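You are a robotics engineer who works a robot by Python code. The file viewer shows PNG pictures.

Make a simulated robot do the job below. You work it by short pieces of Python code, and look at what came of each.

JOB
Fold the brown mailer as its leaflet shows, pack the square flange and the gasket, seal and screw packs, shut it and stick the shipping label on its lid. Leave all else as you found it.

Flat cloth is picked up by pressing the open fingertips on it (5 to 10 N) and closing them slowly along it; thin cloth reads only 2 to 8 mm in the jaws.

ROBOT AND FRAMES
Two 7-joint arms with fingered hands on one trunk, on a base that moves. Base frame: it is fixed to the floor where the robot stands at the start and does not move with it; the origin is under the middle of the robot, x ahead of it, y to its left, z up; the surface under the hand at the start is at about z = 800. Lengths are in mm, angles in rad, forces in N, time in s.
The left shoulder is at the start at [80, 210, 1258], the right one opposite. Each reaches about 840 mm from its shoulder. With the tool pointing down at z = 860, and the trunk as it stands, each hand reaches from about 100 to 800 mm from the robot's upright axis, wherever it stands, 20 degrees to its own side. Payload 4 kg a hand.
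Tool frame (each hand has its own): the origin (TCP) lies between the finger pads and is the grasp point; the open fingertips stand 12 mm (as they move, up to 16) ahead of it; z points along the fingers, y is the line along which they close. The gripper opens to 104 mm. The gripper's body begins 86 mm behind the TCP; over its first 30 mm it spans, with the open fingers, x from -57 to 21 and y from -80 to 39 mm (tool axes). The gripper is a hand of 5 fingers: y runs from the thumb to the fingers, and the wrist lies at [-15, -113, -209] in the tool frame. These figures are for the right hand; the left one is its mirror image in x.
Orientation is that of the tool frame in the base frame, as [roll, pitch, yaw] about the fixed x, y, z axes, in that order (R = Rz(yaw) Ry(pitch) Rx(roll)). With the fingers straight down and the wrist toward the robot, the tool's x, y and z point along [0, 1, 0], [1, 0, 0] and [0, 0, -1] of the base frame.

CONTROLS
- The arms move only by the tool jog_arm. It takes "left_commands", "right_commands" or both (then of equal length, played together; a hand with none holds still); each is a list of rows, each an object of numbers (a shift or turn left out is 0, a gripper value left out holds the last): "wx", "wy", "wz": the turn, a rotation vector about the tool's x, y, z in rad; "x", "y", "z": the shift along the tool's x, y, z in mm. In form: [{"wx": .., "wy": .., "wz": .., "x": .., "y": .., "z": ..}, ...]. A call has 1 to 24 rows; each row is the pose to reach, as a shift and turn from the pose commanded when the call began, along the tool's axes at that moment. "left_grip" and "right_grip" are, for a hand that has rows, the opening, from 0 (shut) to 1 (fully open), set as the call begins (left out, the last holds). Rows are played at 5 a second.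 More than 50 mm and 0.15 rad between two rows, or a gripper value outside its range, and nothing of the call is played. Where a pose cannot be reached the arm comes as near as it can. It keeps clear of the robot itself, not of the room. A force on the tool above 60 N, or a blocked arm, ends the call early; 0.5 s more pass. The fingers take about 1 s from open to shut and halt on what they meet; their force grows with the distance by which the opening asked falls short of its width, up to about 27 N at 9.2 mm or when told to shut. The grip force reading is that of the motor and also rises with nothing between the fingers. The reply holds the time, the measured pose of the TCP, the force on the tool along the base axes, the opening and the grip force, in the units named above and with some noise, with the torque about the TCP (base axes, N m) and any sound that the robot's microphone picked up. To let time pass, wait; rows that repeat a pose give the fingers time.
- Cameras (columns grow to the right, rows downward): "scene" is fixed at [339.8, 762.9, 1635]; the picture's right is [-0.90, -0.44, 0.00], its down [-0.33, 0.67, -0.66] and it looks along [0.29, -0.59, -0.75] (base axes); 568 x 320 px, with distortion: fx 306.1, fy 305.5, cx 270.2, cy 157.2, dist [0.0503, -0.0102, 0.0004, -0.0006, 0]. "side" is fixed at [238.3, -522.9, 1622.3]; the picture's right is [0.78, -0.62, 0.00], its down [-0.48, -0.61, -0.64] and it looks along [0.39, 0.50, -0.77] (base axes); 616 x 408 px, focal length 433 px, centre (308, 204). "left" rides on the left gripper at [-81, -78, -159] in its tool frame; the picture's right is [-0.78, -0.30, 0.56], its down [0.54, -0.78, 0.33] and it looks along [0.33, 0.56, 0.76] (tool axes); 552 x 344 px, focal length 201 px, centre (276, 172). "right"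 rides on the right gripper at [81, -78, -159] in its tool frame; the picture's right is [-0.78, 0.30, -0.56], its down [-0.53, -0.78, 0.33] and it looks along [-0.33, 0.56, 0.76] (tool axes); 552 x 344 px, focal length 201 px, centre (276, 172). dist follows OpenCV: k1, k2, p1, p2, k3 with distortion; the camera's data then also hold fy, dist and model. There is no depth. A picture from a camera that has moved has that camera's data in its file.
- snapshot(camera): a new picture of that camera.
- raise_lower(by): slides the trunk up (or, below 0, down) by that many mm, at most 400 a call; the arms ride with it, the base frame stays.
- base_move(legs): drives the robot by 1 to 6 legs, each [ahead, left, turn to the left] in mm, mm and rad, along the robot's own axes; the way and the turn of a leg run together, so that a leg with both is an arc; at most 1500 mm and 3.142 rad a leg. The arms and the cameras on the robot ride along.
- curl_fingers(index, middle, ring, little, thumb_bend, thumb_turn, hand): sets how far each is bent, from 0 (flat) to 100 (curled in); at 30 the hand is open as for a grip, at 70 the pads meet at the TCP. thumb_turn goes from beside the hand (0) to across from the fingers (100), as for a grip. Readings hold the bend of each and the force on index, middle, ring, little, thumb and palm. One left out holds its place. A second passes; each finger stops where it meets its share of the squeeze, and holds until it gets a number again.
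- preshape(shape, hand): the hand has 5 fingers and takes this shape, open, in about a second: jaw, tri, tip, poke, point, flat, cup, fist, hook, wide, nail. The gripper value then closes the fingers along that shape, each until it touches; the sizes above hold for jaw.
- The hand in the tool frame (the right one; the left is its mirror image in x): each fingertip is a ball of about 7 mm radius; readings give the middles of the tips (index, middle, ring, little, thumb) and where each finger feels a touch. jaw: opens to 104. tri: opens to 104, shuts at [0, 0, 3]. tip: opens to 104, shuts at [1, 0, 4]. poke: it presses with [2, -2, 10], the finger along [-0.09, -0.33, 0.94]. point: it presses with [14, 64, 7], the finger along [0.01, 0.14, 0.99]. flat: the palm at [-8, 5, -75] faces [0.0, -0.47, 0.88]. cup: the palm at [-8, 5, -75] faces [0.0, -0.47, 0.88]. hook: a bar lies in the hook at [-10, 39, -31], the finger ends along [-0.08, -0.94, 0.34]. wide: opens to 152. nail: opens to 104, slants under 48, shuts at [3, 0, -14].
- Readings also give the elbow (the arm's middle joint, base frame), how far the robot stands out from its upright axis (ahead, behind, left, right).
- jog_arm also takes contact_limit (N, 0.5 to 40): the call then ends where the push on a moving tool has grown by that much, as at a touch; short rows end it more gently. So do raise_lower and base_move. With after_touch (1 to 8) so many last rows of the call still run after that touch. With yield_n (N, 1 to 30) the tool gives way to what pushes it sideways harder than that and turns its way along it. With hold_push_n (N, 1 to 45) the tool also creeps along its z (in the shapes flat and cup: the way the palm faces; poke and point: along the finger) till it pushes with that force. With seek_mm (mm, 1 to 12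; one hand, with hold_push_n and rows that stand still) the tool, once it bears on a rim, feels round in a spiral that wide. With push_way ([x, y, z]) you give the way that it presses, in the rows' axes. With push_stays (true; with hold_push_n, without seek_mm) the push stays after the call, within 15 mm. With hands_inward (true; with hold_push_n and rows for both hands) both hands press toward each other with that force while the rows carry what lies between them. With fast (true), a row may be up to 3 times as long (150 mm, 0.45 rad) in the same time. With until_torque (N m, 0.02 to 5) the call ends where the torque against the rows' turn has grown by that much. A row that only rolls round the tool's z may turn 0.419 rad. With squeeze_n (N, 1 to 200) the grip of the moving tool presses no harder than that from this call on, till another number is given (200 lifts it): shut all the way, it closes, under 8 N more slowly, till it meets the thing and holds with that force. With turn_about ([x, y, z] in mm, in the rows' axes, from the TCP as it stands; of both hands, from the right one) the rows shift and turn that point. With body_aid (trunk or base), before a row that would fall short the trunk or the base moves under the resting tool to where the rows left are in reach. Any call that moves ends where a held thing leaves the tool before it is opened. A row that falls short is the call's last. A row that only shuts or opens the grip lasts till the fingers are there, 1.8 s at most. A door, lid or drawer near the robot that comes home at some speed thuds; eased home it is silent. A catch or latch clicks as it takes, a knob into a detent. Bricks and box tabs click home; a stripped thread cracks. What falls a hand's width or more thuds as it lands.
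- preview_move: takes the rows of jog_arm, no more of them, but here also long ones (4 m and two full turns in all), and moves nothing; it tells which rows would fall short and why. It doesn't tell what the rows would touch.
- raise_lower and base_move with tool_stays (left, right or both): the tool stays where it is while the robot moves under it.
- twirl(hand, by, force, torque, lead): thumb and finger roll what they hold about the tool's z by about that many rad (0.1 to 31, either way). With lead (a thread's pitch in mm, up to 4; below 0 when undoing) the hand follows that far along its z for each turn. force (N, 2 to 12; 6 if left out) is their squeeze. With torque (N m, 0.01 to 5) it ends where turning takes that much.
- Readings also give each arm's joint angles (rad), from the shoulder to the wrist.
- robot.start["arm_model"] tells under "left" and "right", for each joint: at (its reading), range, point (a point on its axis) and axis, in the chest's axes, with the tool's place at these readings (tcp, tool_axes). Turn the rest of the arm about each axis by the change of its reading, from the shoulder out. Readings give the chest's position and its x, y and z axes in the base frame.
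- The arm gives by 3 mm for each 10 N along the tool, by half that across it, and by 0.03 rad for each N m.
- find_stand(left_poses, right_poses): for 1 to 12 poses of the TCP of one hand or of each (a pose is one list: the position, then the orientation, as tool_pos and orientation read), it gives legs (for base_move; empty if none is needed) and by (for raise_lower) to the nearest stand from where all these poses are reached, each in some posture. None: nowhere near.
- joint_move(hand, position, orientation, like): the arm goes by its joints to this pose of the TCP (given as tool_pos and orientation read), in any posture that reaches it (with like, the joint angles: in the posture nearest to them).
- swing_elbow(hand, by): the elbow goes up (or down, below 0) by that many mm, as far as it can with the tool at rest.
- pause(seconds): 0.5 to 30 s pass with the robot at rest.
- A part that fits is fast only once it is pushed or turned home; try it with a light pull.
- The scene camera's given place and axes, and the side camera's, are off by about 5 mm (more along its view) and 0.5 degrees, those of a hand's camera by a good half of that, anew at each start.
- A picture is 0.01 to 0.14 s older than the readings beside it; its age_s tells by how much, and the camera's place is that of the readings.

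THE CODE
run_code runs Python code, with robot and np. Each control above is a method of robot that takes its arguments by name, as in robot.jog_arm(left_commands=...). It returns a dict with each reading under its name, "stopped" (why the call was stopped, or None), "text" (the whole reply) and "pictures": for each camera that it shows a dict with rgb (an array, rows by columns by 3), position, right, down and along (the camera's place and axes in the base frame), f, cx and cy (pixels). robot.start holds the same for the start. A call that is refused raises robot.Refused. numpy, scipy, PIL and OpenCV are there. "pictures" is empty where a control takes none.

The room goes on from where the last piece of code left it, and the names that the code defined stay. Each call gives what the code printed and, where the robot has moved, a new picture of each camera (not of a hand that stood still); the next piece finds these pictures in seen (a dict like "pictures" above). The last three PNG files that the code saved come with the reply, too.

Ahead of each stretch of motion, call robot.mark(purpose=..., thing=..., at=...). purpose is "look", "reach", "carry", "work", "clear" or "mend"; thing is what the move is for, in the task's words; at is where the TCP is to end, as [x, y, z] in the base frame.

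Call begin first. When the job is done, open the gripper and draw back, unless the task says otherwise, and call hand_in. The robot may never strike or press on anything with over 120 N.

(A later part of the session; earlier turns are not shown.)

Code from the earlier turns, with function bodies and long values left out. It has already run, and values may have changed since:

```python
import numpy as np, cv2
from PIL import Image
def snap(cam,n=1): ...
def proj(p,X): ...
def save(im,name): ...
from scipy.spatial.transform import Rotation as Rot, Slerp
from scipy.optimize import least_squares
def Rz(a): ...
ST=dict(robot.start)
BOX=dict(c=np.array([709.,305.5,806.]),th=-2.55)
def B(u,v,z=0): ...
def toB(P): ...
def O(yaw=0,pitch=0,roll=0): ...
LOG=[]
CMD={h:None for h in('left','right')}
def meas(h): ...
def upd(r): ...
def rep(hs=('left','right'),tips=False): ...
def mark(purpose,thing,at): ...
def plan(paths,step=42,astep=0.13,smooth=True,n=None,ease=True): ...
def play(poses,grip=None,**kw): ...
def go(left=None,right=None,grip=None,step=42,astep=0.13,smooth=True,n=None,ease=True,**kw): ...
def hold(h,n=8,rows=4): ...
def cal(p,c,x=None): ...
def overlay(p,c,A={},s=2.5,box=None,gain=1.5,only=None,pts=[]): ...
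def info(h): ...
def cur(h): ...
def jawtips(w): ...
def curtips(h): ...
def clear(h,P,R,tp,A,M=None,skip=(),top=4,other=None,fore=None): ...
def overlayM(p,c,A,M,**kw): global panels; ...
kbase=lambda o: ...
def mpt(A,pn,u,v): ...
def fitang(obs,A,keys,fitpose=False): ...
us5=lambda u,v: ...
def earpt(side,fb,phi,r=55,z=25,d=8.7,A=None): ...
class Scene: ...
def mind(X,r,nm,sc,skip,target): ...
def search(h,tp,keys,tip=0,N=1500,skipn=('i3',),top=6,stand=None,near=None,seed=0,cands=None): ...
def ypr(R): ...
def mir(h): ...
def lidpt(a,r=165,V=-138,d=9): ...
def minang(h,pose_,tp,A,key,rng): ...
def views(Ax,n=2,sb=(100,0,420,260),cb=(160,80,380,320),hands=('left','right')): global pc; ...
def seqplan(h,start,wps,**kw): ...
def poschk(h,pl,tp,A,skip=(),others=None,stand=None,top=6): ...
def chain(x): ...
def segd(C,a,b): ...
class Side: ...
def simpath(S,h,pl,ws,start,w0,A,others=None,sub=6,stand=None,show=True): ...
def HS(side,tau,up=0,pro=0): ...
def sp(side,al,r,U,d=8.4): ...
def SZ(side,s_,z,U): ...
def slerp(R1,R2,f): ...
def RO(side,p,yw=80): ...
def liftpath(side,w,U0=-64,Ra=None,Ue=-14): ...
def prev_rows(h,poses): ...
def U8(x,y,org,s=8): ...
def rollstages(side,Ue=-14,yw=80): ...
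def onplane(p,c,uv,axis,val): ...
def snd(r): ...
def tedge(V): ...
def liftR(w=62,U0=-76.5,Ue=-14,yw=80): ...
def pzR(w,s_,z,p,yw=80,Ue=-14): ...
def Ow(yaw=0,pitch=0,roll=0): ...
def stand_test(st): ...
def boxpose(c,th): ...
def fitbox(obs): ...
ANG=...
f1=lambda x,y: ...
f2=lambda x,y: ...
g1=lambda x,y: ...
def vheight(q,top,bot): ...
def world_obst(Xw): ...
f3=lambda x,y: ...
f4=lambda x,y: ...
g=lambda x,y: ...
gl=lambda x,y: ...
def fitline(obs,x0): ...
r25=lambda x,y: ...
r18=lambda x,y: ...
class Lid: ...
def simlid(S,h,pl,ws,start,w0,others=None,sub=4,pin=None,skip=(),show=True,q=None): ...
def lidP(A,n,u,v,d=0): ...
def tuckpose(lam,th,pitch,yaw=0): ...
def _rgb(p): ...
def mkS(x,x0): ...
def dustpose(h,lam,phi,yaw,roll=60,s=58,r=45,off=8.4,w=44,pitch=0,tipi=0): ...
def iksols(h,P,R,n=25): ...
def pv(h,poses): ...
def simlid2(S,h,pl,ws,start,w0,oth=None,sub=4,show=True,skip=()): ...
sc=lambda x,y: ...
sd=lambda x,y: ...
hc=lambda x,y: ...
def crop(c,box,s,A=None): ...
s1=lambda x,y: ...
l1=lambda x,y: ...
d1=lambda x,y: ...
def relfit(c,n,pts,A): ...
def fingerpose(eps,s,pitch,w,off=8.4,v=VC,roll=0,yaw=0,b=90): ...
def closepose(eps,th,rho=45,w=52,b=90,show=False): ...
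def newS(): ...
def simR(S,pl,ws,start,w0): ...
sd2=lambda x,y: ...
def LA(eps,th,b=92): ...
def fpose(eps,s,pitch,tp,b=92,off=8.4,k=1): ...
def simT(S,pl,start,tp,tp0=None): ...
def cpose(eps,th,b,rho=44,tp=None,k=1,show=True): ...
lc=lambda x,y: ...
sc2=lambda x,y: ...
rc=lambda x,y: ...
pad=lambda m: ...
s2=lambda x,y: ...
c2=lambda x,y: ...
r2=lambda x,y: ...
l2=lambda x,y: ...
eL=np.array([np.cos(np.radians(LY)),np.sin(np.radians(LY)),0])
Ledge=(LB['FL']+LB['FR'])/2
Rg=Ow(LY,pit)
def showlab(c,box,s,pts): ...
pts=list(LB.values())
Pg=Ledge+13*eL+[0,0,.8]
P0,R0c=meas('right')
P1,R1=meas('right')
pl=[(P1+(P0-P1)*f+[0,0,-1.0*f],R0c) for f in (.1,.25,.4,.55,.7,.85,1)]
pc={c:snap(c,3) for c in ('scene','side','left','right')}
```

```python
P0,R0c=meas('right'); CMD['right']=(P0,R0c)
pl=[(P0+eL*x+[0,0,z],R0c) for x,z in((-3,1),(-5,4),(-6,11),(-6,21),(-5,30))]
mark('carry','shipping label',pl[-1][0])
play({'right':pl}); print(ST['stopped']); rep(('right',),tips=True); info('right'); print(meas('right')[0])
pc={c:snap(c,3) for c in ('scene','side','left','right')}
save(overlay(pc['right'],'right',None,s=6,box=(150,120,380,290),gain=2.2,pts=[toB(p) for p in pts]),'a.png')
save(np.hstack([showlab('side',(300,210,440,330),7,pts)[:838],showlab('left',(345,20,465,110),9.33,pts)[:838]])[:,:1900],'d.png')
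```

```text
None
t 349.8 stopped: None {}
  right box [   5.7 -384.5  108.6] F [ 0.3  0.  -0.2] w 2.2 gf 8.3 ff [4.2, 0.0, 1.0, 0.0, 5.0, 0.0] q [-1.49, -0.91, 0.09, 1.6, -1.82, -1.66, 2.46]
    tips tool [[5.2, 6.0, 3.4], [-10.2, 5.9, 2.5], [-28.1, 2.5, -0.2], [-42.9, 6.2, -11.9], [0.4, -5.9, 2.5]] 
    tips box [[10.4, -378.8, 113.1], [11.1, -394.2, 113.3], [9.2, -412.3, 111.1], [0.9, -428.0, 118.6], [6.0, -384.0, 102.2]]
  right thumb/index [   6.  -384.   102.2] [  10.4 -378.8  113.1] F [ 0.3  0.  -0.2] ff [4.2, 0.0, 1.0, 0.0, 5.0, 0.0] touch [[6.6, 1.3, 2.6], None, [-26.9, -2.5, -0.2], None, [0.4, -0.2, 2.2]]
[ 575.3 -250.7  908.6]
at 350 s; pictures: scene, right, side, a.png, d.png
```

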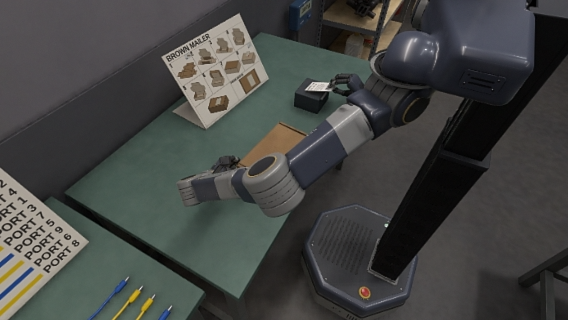

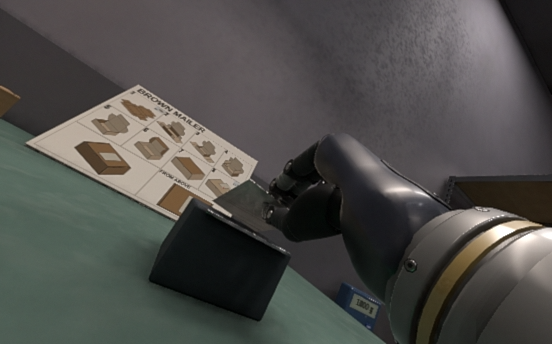

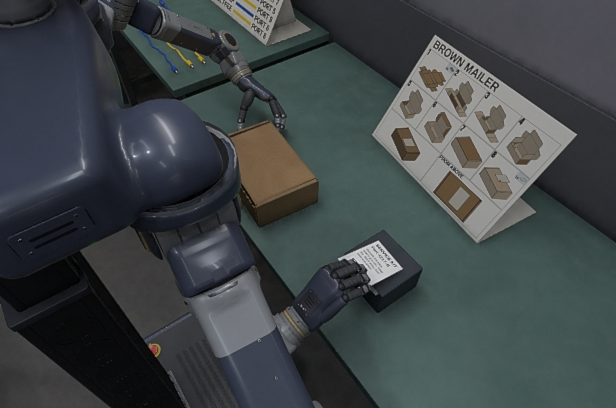

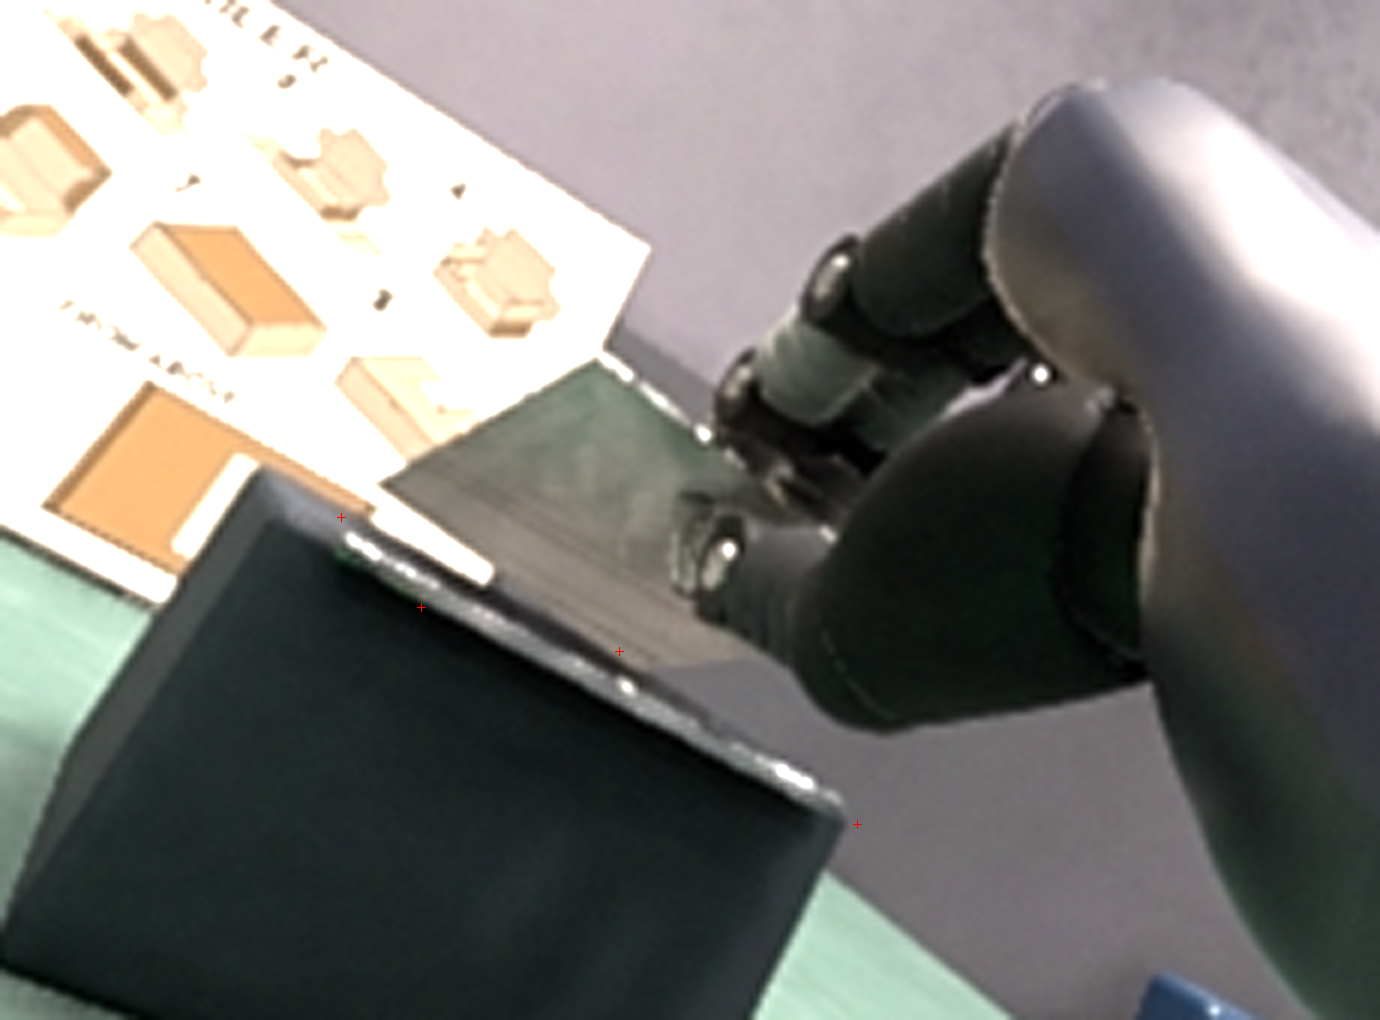

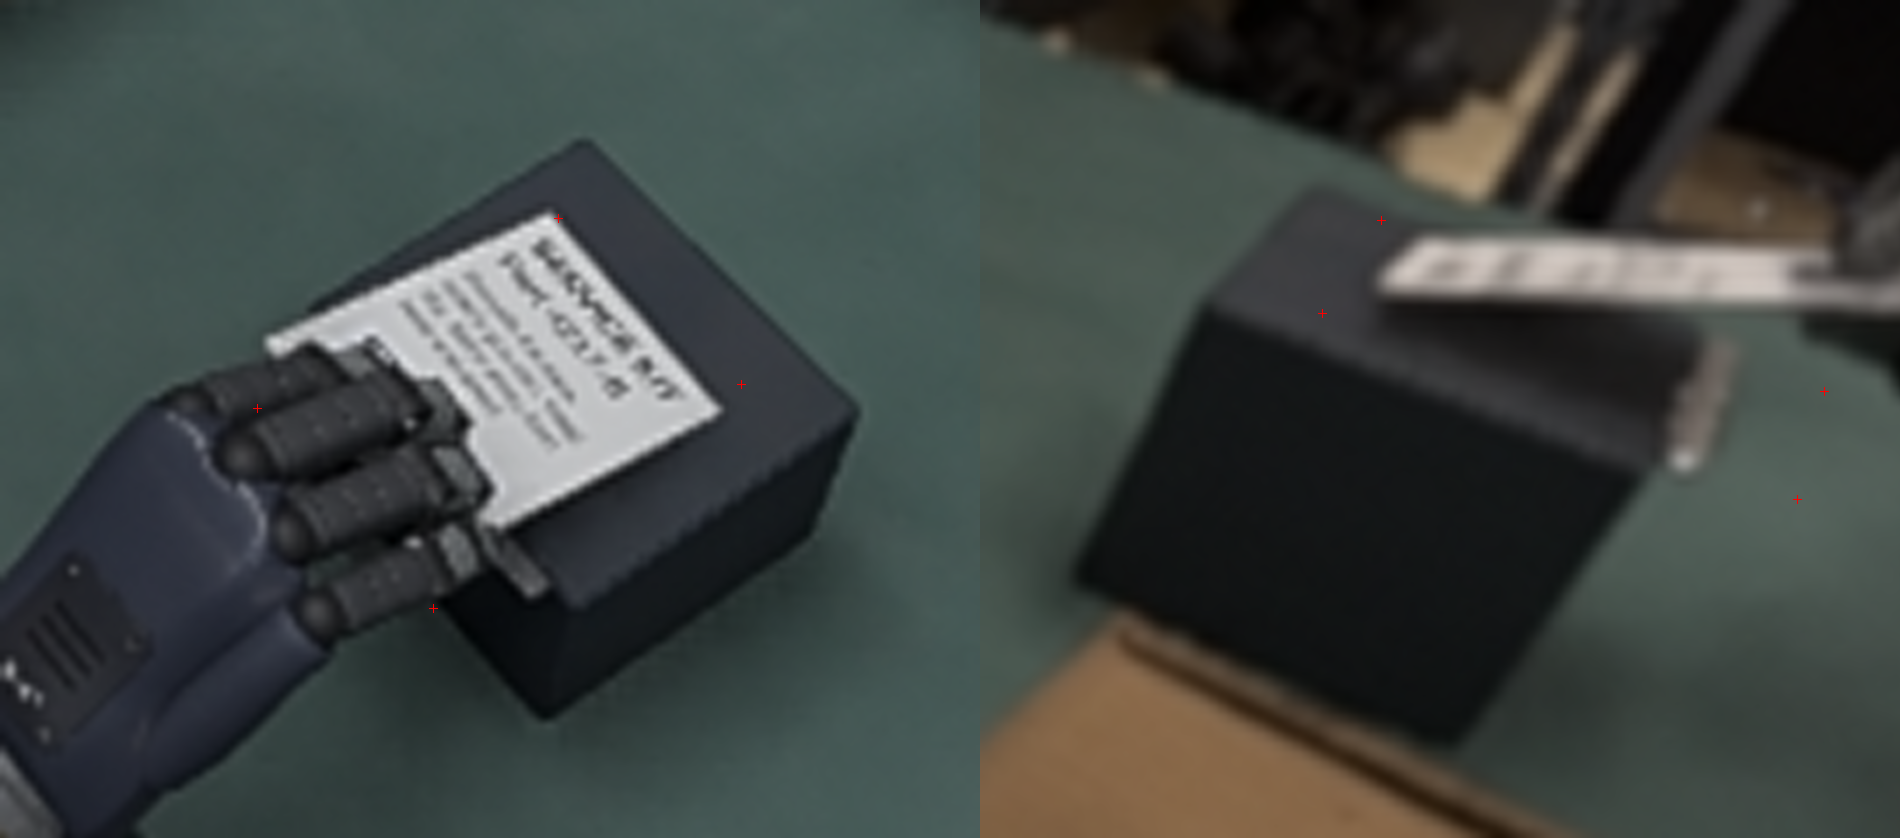

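```python
P0,R0c=meas('right'); CMD['right']=(P0,R0c)
Ph=(B(-41,-19.6,140),O(0,70))
pC=seqplan('right',(P0,R0c),[(P0+[-3,8,45],R0c),(B(-30,-220,168),O(3,70)),(B(-41,-50,160),O(0,70)),Ph],step=38)
t=pv('right',pC); print(len(pC),t)
if t.startswith('every'):
    mark('carry','shipping label',Ph[0])
    play({'right':pC}); print(ST['stopped']); upd(robot.pause(seconds=0.5)); rep(tips=True); info('right')
    pc={c:snap(c,3) for c in ('scene','side','left','right')}
    tg=[B(.6+u,-19.6+v,79.4) for u,v in((57.5,38.2),(57.5,-38.2),(-57.5,-38.2),(-57.5,38.2))]
    save(overlay(pc['right'],'right',ANG,s=4,box=(100,100,420,344),gain=1.8,only=['lid','pL','pR','f'],pts=[toB(p) for p in tg]),'a.png')
    a=overlay(pc['side'],'side',ANG,s=6.46,box=(205,105,335,235),gain=1.2,only=['lid','pL','pR','f','base'],pts=[toB(p) for p in tg]); b=overlay(pc['left'],'left',ANG,s=2.9,box=(230,40,552,330),gain=1.2,only=['lid','pL','pR','f','base'],pts=[toB(p) for p in tg])
    save(np.hstack([a[:838],b[:838]]),'d.png'); print(a.shape,b.shape)
```

```text
13 every row is in reach
None
t 353.3 stopped: None {}
  left box [ 48.5 129.2  55.9] F [ 1.3  0.2 -1.4] w 84.0 gf 0.0 ff [0.6, 0.1, 0.1, 0.0, 0.1, 0.1] q [1.04, 1.27, -2.17, 0.92, -0.36, 1.19, 2.05]
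    tips tool [[-5.7, 49.4, 2.0], [11.0, 49.5, 4.6], [28.1, 50.5, -0.1], [42.7, 49.0, -16.3], [0.8, -49.6, 3.3]] 
    tips box [[85.8, 96.4, 58.5], [91.6, 104.5, 44.8], [101.3, 116.5, 36.0], [112.6, 135.2, 37.1], [6.9, 156.3, 53.0]]
  right box [-39.7 -20.3 140.1] F [ 0.3 -0.4  0.1] w 1.1 gf 8.1 ff [3.9, 0.0, 0.8, 0.0, 4.7, 0.0] q [-1.42, 0.24, -0.15, 1.07, -1.8, -1.74, 1.8]
    tips tool [[5.9, 5.6, 3.6], [-10.2, 5.9, 2.5], [-28.1, 2.5, -0.2], [-42.9, 6.2, -11.9], [0.0, -5.6, 2.5]] 
    tips box [[-34.4, -14.4, 144.2], [-35.3, -30.5, 144.8], [-39.0, -48.4, 142.4], [-48.7, -63.3, 149.8], [-39.2, -20.3, 134.0]]
  right thumb/index [-39.2 -20.3 134. ] [-34.4 -14.4 144.2] F [-0.  -0.1 -0.2] ff [3.9, 0.0, 0.8, 0.0, 4.7, 0.0] touch [[5.9, -0.5, 3.1], None, [-27.2, -3.2, 0.2], None, [-0.4, -1.8, 1.9]]
(840, 840, 3) (841, 934, 3)
at 353 s; pictures: scene, right, side, a.png, d.png
```

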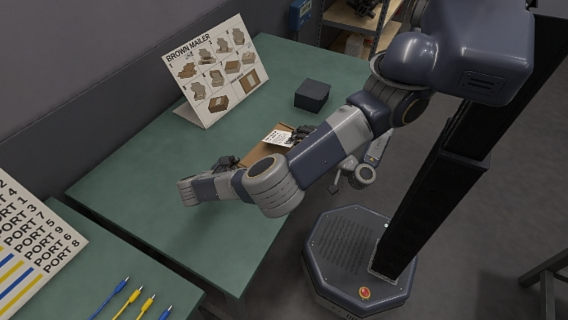

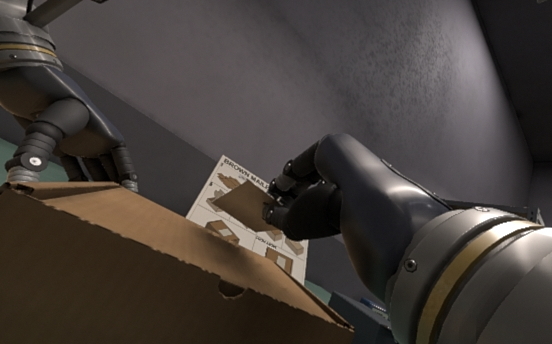

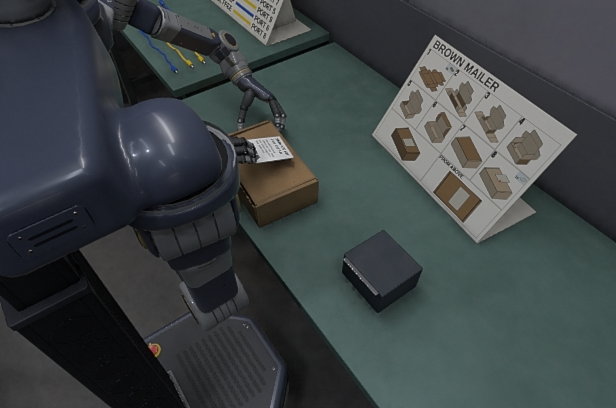

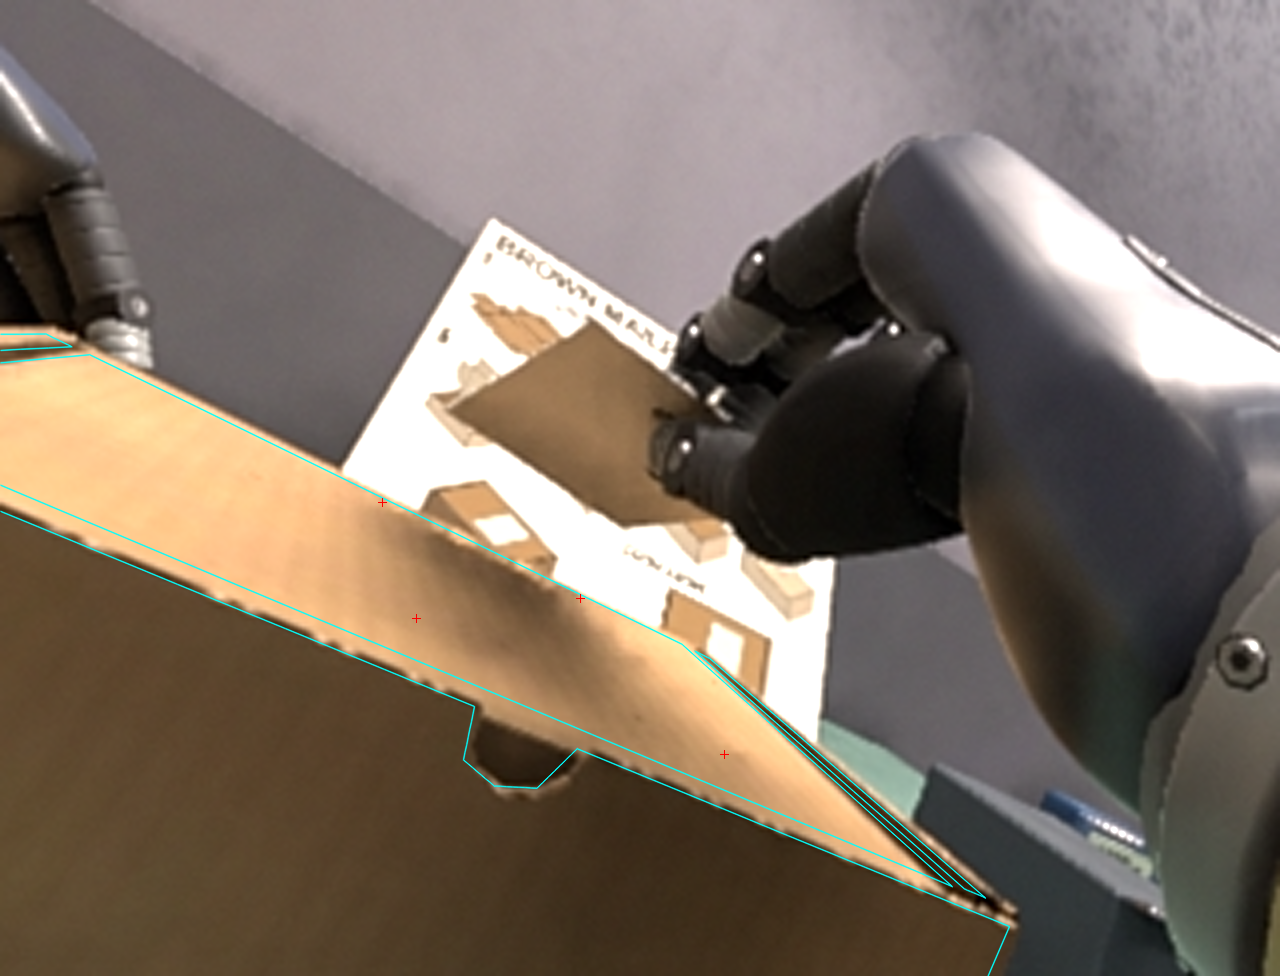

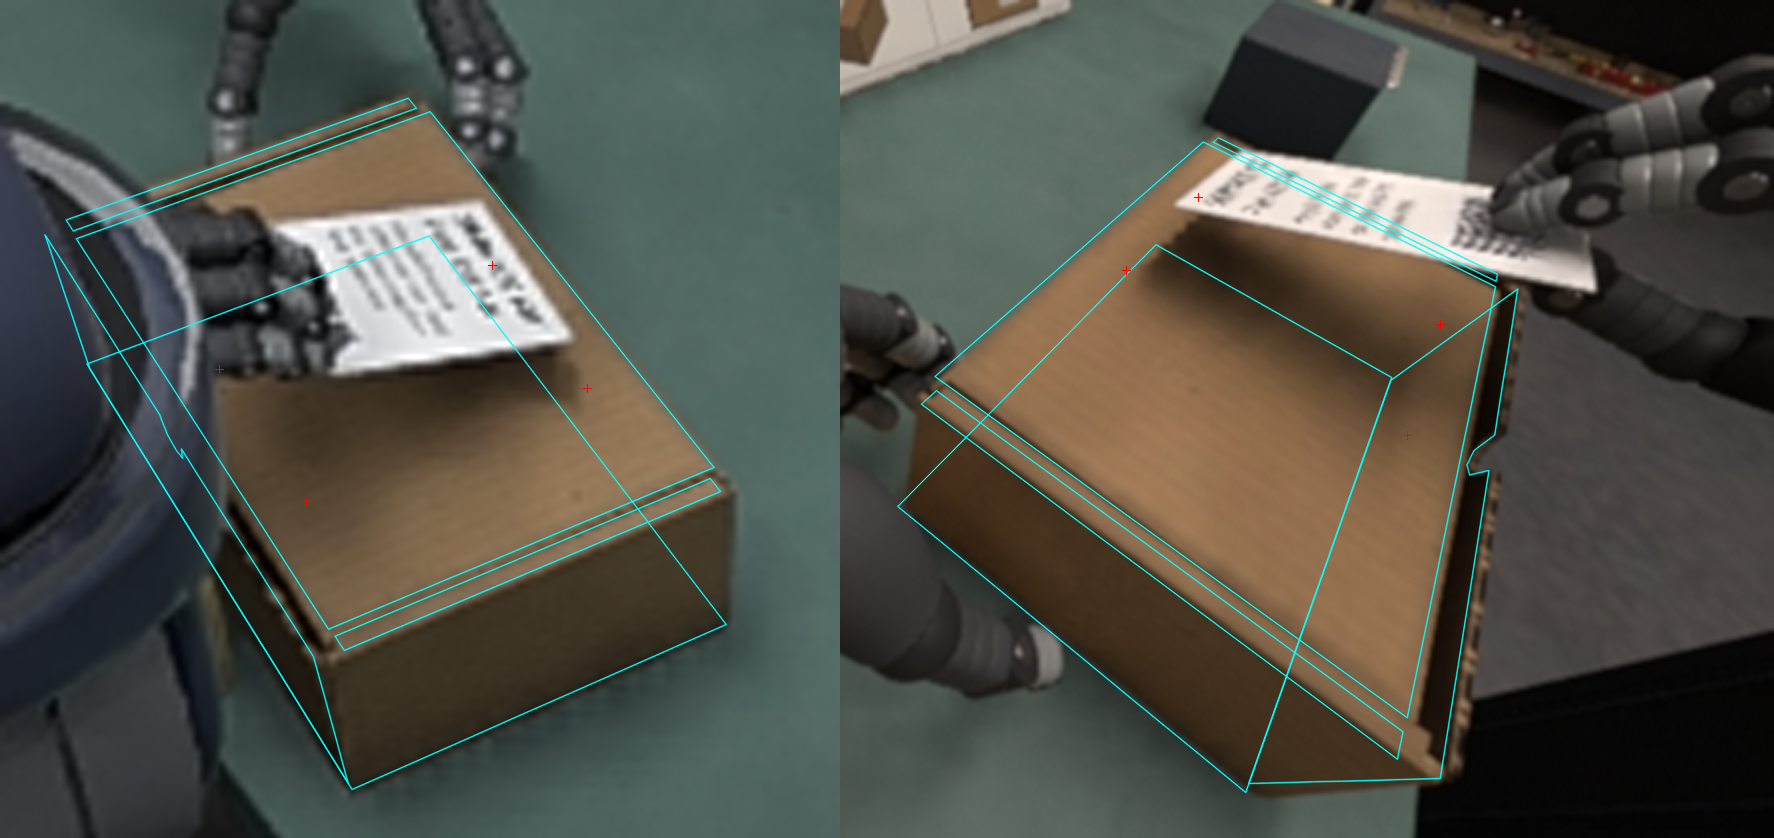

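```python
s3=lambda x,y:U8(x,y,(205,105),6.46); l3=lambda x,y:U8(x-840,y,(230,40),2.9); r3=lambda x,y:U8(x,y,(100,100),4)
LL,LW=115.,76.6
def labcorners(x):
    R=Rot.from_euler('xyz',x[3:6],degrees=True).as_matrix(); d={'BL':(1,1),'BR':(1,-1),'FR':(-1,-1),'FL':(-1,1)}
    return {k:x[:3]+R@np.array([a*LL/2,b*LW/2,0]) for k,(a,b) in d.items()}
BP={'bRt':(79.2,-127.4,79.5),'bRb':(79.2,-127.4,0),'fRb':(-79.2,-127.4,0),'fRt':(-79.2,-127.4,79.5),'bLt':(79.2,127.4,79.5),'bLb':(79.2,127.4,0),'fLb':(-79.2,127.4,0),'fLt':(-79.2,127.4,79.5)}
def jointfit(ob,ol,x0,flat=False):
    cams=sorted({o[0] for o in ob+ol}); C={c:cal(pc[c],c) for c in cams}
    def res(x):
        bx=x[:3]; lx=x[3:9].copy(); out=[]; Rb_=Rz(bx[2]); W=lambda p:np.array([bx[0],bx[1],800])+Rb_@np.asarray(p,float)
        lc_=labcorners(lx); off=dict(zip(cams,x[9:].reshape(-1,2)))
        for c,k,uv in ob: out+=list(proj(C[c],W(BP[k]))+off[c]-uv)
        for c,k,uv in ol: out+=list(proj(C[c],W(lc_[k]))+off[c]-uv)
        if flat: out+=[(lx[2]-79.8)*2,lx[3]*5,lx[4]*5]
        return np.r_[out,x[9:]*.7]
    s=least_squares(res,np.r_[BOX['c'][:2],BOX['th'],x0,np.zeros(2*len(cams))],loss='soft_l1')
    print('box',s.x[:3].round(1),'label',s.x[3:9].round(1),'off',dict(zip(cams,s.x[9:].reshape(-1,2).round(1).tolist())))
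    print(' res',np.round(s.fun[:2*len(ob+ol)],1).tolist()); print({k:v.round(1).tolist() for k,v in labcorners(s.x[3:9]).items()})
    return s.x
ob=[('side','bRt',s3(736,490)),('side','bRb',s3(733,622)),('side','fRb',s3(352,790)),('side','fRt',s3(334,660)),('side','bLt',s3(410,96)),
    ('left','bLt',l3(917,405)),('left','fLb',l3(1262,795)),('left','fLt',l3(1447,778)),('right','bLt',r3(48,327)),('right','fRt',r3(1016,912))]
ol=[('side','BL',s3(481,199)),('side','BR',s3(573,342)),('left','BL',l3(1174,207)),('left','BR',l3(1242,150)),('left','FL',l3(1596,292)),
    ('right','BL',r3(450,411)),('right','FL',r3(590,316)),('right','BR',r3(624,526))]
X=jointfit(ob,ol,[0,-20,120,6,22,0])
```

```text
box [624.7 128.3  -7.6] label [  0.4 -17.4 127.    4.5  17.3  -1.3] off {'left': [0.6, -0.0], 'right': [0.1, -0.4], 'side': [0.2, -0.5]}
 res [-0.4, -0.6, -0.6, 0.8, 0.9, 1.3, 0.8, 0.0, -0.5, -0.5, 2.6, -0.3, -0.1, 0.7, -1.1, 0.0, -0.6, 0.2, 0.4, -0.5, -0.1, 0.4, 0.0, -0.6, -0.7, -0.8, 0.1, -0.1, 0.1, 0.5, -1.7, -0.0, 0.6, -0.2, 0.5, 0.9]
{'BL': [57.1, 19.5, 112.8], 'BR': [53.6, -56.8, 107.1], 'FR': [-56.2, -54.3, 141.2], 'FL': [-52.7, 22.0, 146.9]}
at 353 s; pictures: none, as the robot has not moved
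```

```python
BOX.update(c=np.array([X[0],X[1],800.]),th=X[2]); Rb=Rz(BOX['th'])
P0,R0c=meas('right'); CMD['right']=(P0,R0c)
Rl=Rb@Rot.from_euler('xyz',X[6:9],degrees=True).as_matrix(); Cl=B(*X[3:6])
Rrel=R0c.T@Rl; Crel=R0c.T@(Cl-P0); print('label centre in tool',Crel)
def labpose(incl,far,yaw=0):
    Rd=Rb@Rot.from_euler('xyz',[0,incl,yaw],degrees=True).as_matrix(); Cd=B(*far)-Rd@np.array([LL/2,0,0])
    R=Rd@Rrel.T; return Cd-R@Crel,R
tpR=curtips('right')
for inc in (17.3,16,19):
    p=labpose(inc,(58.1,-19.6,80)); print(inc,toB(p[0]).round(1),clear('right',*p,tpR,ANG,top=2),clear('right',*p,jawtips(8),ANG,top=2))
p=labpose(17.3,(58.1,-19.6,83.5))
pl=plan({'right':[p]},step=12); print(pv('right',pl['right']))
mark('carry','shipping label',p[0])
play(pl); upd(robot.pause(seconds=0.5)); rep(('right',)); info('right')
pc={c:snap(c,3) for c in ('scene','side','left','right')}
tg=[B(.6+u,-19.6+v,79.4) for u,v in((57.5,38.2),(57.5,-38.2),(-57.5,-38.2),(-57.5,38.2))]
def labviews():
    save(overlay(pc['right'],'right',ANG,s=4,box=(100,100,420,344),gain=1.8,only=['lid'],pts=[toB(p) for p in tg]),'a.png')
    a=overlay(pc['side'],'side',ANG,s=6.46,box=(205,105,335,235),gain=1.2,only=['lid'],pts=[toB(p) for p in tg]); b=overlay(pc['left'],'left',ANG,s=2.9,box=(230,40,552,330),gain=1.2,only=['lid'],pts=[toB(p) for p in tg])
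    save(np.hstack([a[:838],b[:838]]),'d.png')
labviews()
```

```text
label centre in tool [ 0.5  0.5 39.8]
17.3 [-34.4 -20.3 110.3] [(8, 'lid', 't2'), (11, 'f', 't1')] [(2, 'lid', 't2'), (7, 'tuck', 't2')]
16 [-35.1 -20.3 108.2] [(5, 'lid', 't2'), (7, 'f', 't1')] [(0, 'lid', 't2'), (4, 'tuck', 't2')]
19 [-33.5 -20.3 113. ] [(11, 'lid', 't2'), (15, 'f', 't1')] [(6, 'lid', 't2'), (10, 'tuck', 't2')]
every row is in reach
t 354.8 stopped: None {}
  right box [-35.8 -20.3 113.7] F [ 0.1 -0.7  0. ] w 1.1 gf 8.0 ff [3.8, 0.0, 1.0, 0.0, 4.7, 0.0] q [-1.4, 0.21, -0.16, 1.03, -1.81, -1.68, 1.81]
  right thumb/index [-35.3 -20.7 107.6] [-30.6 -14.  117.3] F [-0.4 -0.   0.5] ff [3.8, 0.0, 1.0, 0.0, 4.7, 0.0] touch [[6.7, -0.2, 2.8], None, [-27.1, -2.9, -0.2], None, [0.0, -1.6, 1.9]]
at 355 s; pictures: scene, right, side, a.png, d.png
```

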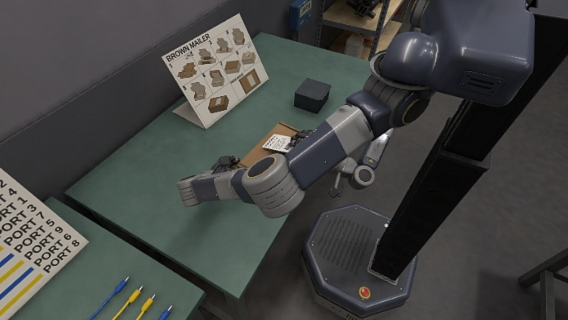

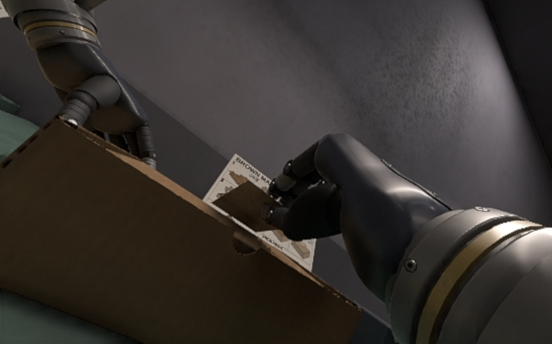

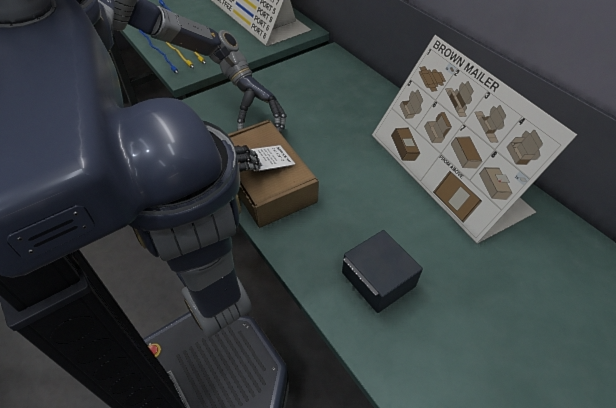

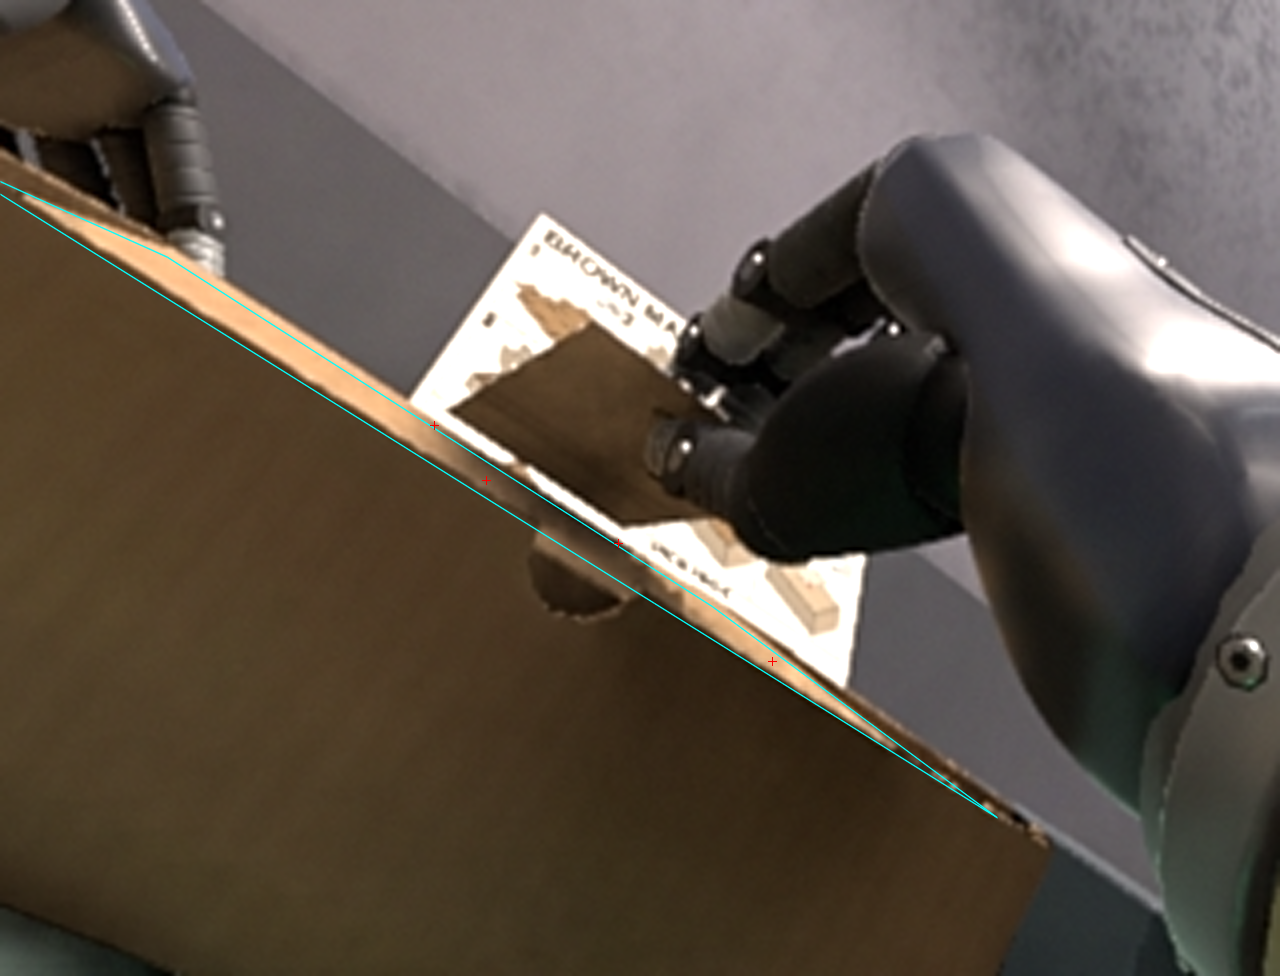

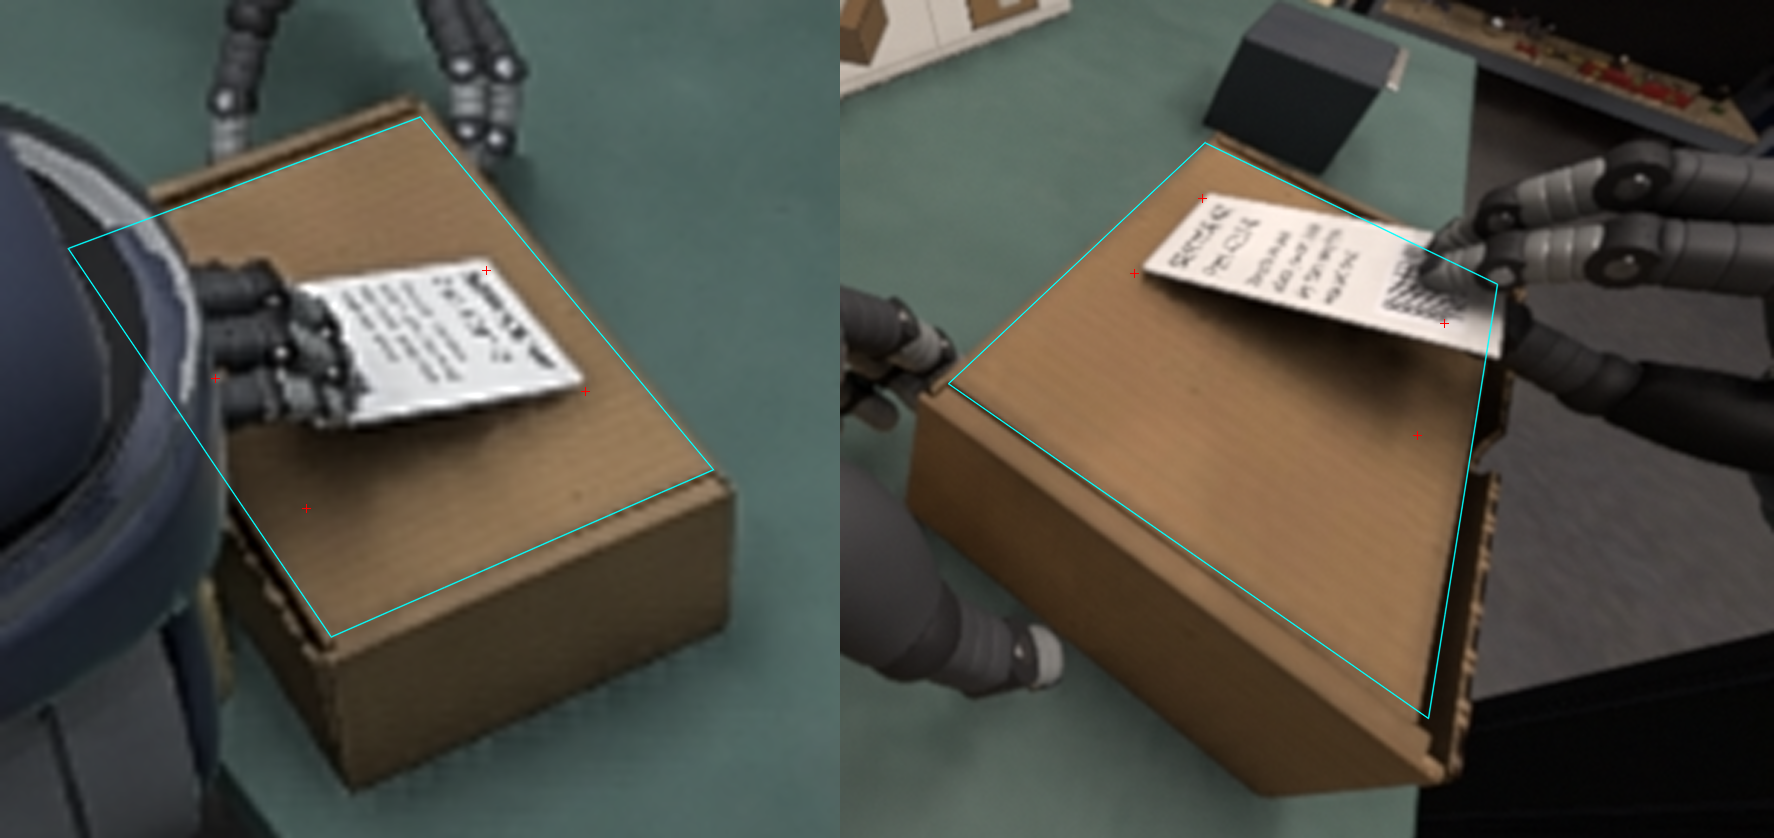

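```python
import inspect
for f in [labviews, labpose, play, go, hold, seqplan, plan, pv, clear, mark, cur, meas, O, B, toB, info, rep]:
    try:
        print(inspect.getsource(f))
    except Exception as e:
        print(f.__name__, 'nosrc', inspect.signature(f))
```

```text
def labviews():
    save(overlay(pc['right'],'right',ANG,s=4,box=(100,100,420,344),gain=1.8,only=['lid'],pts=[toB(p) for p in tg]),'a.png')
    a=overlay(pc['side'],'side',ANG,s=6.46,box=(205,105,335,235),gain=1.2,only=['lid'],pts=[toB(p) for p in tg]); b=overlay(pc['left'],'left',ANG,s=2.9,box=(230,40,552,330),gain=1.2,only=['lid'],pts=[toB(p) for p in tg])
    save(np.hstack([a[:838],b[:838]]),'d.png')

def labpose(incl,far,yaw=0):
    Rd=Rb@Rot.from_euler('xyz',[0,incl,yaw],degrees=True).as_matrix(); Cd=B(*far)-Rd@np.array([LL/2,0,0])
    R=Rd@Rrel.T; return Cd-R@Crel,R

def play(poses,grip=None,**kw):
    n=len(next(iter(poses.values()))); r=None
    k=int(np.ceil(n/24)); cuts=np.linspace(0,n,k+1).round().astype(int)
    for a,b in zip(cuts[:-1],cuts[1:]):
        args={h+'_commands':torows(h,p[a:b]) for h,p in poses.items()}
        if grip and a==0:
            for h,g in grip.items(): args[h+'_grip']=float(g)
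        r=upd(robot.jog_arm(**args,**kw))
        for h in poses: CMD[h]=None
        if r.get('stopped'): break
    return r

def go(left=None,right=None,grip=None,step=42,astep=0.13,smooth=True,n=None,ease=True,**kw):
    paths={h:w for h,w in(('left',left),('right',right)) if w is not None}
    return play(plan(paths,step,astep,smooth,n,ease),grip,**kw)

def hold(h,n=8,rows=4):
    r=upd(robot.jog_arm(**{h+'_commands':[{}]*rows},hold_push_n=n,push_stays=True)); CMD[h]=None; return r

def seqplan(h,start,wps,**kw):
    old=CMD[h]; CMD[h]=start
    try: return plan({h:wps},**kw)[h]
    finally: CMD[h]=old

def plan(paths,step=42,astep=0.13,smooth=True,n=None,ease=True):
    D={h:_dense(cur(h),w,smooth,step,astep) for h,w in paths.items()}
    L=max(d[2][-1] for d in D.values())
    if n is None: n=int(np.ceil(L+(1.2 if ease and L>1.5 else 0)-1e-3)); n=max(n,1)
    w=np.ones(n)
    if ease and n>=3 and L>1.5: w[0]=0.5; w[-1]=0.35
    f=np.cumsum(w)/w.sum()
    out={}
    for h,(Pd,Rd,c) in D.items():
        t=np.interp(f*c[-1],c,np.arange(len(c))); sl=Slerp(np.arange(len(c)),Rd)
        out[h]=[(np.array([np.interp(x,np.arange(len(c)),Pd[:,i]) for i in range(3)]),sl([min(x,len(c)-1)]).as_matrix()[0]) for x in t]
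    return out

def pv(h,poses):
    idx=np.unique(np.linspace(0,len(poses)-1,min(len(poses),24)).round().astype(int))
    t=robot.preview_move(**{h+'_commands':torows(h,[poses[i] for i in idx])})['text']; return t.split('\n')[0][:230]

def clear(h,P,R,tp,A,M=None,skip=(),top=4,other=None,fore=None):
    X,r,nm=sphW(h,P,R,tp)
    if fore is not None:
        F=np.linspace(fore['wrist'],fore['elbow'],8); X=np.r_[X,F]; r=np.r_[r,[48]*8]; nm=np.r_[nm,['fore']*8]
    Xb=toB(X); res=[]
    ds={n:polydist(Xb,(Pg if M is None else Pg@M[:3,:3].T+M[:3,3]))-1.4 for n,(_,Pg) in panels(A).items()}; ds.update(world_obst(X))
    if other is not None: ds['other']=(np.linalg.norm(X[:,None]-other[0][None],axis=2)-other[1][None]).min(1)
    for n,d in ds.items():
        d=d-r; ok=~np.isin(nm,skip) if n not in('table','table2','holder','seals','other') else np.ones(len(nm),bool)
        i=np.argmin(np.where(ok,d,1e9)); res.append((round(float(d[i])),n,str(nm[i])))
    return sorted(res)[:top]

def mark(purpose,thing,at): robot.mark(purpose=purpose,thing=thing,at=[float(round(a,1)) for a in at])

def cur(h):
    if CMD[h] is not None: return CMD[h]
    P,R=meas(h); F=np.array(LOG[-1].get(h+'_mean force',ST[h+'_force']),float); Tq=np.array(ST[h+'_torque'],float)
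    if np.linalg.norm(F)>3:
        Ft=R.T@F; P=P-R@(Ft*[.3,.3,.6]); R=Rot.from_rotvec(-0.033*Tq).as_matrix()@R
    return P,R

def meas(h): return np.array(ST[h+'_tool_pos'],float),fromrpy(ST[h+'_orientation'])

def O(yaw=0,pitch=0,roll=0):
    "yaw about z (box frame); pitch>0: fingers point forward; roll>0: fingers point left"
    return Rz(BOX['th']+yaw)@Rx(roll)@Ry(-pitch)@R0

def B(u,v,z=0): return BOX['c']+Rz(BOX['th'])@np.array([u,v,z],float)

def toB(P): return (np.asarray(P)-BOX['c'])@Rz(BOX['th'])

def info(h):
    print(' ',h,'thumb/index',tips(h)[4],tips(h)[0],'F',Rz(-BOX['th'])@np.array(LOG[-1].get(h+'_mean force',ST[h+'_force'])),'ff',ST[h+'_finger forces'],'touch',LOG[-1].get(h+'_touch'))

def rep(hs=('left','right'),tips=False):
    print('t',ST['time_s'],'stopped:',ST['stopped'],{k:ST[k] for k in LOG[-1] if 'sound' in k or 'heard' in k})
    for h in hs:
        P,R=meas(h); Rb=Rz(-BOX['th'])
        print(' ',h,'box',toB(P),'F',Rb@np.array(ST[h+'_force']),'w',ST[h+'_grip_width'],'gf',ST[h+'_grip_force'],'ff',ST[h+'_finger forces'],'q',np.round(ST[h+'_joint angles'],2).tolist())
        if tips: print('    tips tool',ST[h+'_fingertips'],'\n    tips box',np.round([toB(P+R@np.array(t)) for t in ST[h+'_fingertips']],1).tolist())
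at 355 s; pictures: none, as the robot has not moved
```

```python
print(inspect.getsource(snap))
pc={c:snap(c) for c in ['scene','side','left','right']} if 'c' in inspect.signature(snap).parameters or len(inspect.signature(snap).parameters)==1 else snap()
labviews()
save(np.array(Image.fromarray(pc['side']['rgb']).resize((1232,816),Image.LANCZOS)),'b.png')
rep(tips=True)
print(np.round([toB(p) for p in tg],1))
```

```text
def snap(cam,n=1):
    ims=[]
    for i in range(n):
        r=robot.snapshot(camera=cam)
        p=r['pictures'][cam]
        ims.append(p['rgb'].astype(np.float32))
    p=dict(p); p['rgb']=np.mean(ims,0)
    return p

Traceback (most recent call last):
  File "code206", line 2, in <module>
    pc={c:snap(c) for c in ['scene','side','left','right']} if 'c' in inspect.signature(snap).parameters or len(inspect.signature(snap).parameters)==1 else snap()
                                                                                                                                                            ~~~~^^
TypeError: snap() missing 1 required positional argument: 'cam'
at 355 s; pictures: none, as the robot has not moved
```

```python
pc={c:snap(c,6) for c in ['scene','side','left','right']}
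labviews()
save(np.array(Image.fromarray(np.clip(pc['side']['rgb'],0,255).astype(np.uint8)).resize((1232,816),Image.LANCZOS)),'b.png')
rep(tips=True)
print(np.round([toB(p) for p in tg],1))
```

```text
t 354.8 stopped: None {}
  left box [ 52.9 131.3  57.3] F [ 1.1 -0.2  0.3] w 84.7 gf 0.1 ff [0.6, 0.0, 0.1, 0.0, 0.1, 0.0] q [1.04, 1.27, -2.17, 0.92, -0.36, 1.19, 2.05]
    tips tool [[-6.0, 49.5, 3.8], [11.0, 49.5, 4.6], [28.1, 50.5, -0.1], [42.7, 49.0, -16.3], [0.8, -49.6, 3.3]] 
    tips box [[88.8, 96.5, 58.8], [95.6, 105.7, 46.2], [105.5, 117.6, 37.4], [117.1, 136.1, 38.5], [11.8, 159.1, 54.4]]
  right box [-35.8 -20.3 113.7] F [ 0.1 -0.7  0. ] w 1.1 gf 8.0 ff [3.8, 0.0, 1.0, 0.0, 4.7, 0.0] q [-1.4, 0.21, -0.16, 1.03, -1.81, -1.68, 1.81]
    tips tool [[5.9, 5.6, 3.6], [-10.2, 5.9, 2.5], [-28.1, 2.5, -0.2], [-42.9, 6.2, -11.9], [0.0, -5.6, 2.5]] 
    tips box [[-30.6, -14.0, 117.3], [-31.1, -30.0, 119.1], [-34.4, -48.1, 118.2], [-43.7, -62.6, 126.7], [-35.3, -20.7, 107.6]]
[[ 58.1  18.6  79.4]
 [ 58.1 -57.8  79.4]
 [-56.9 -57.8  79.4]
 [-56.9  18.6  79.4]]
at 355 s; pictures: a.png, d.png, b.png
```

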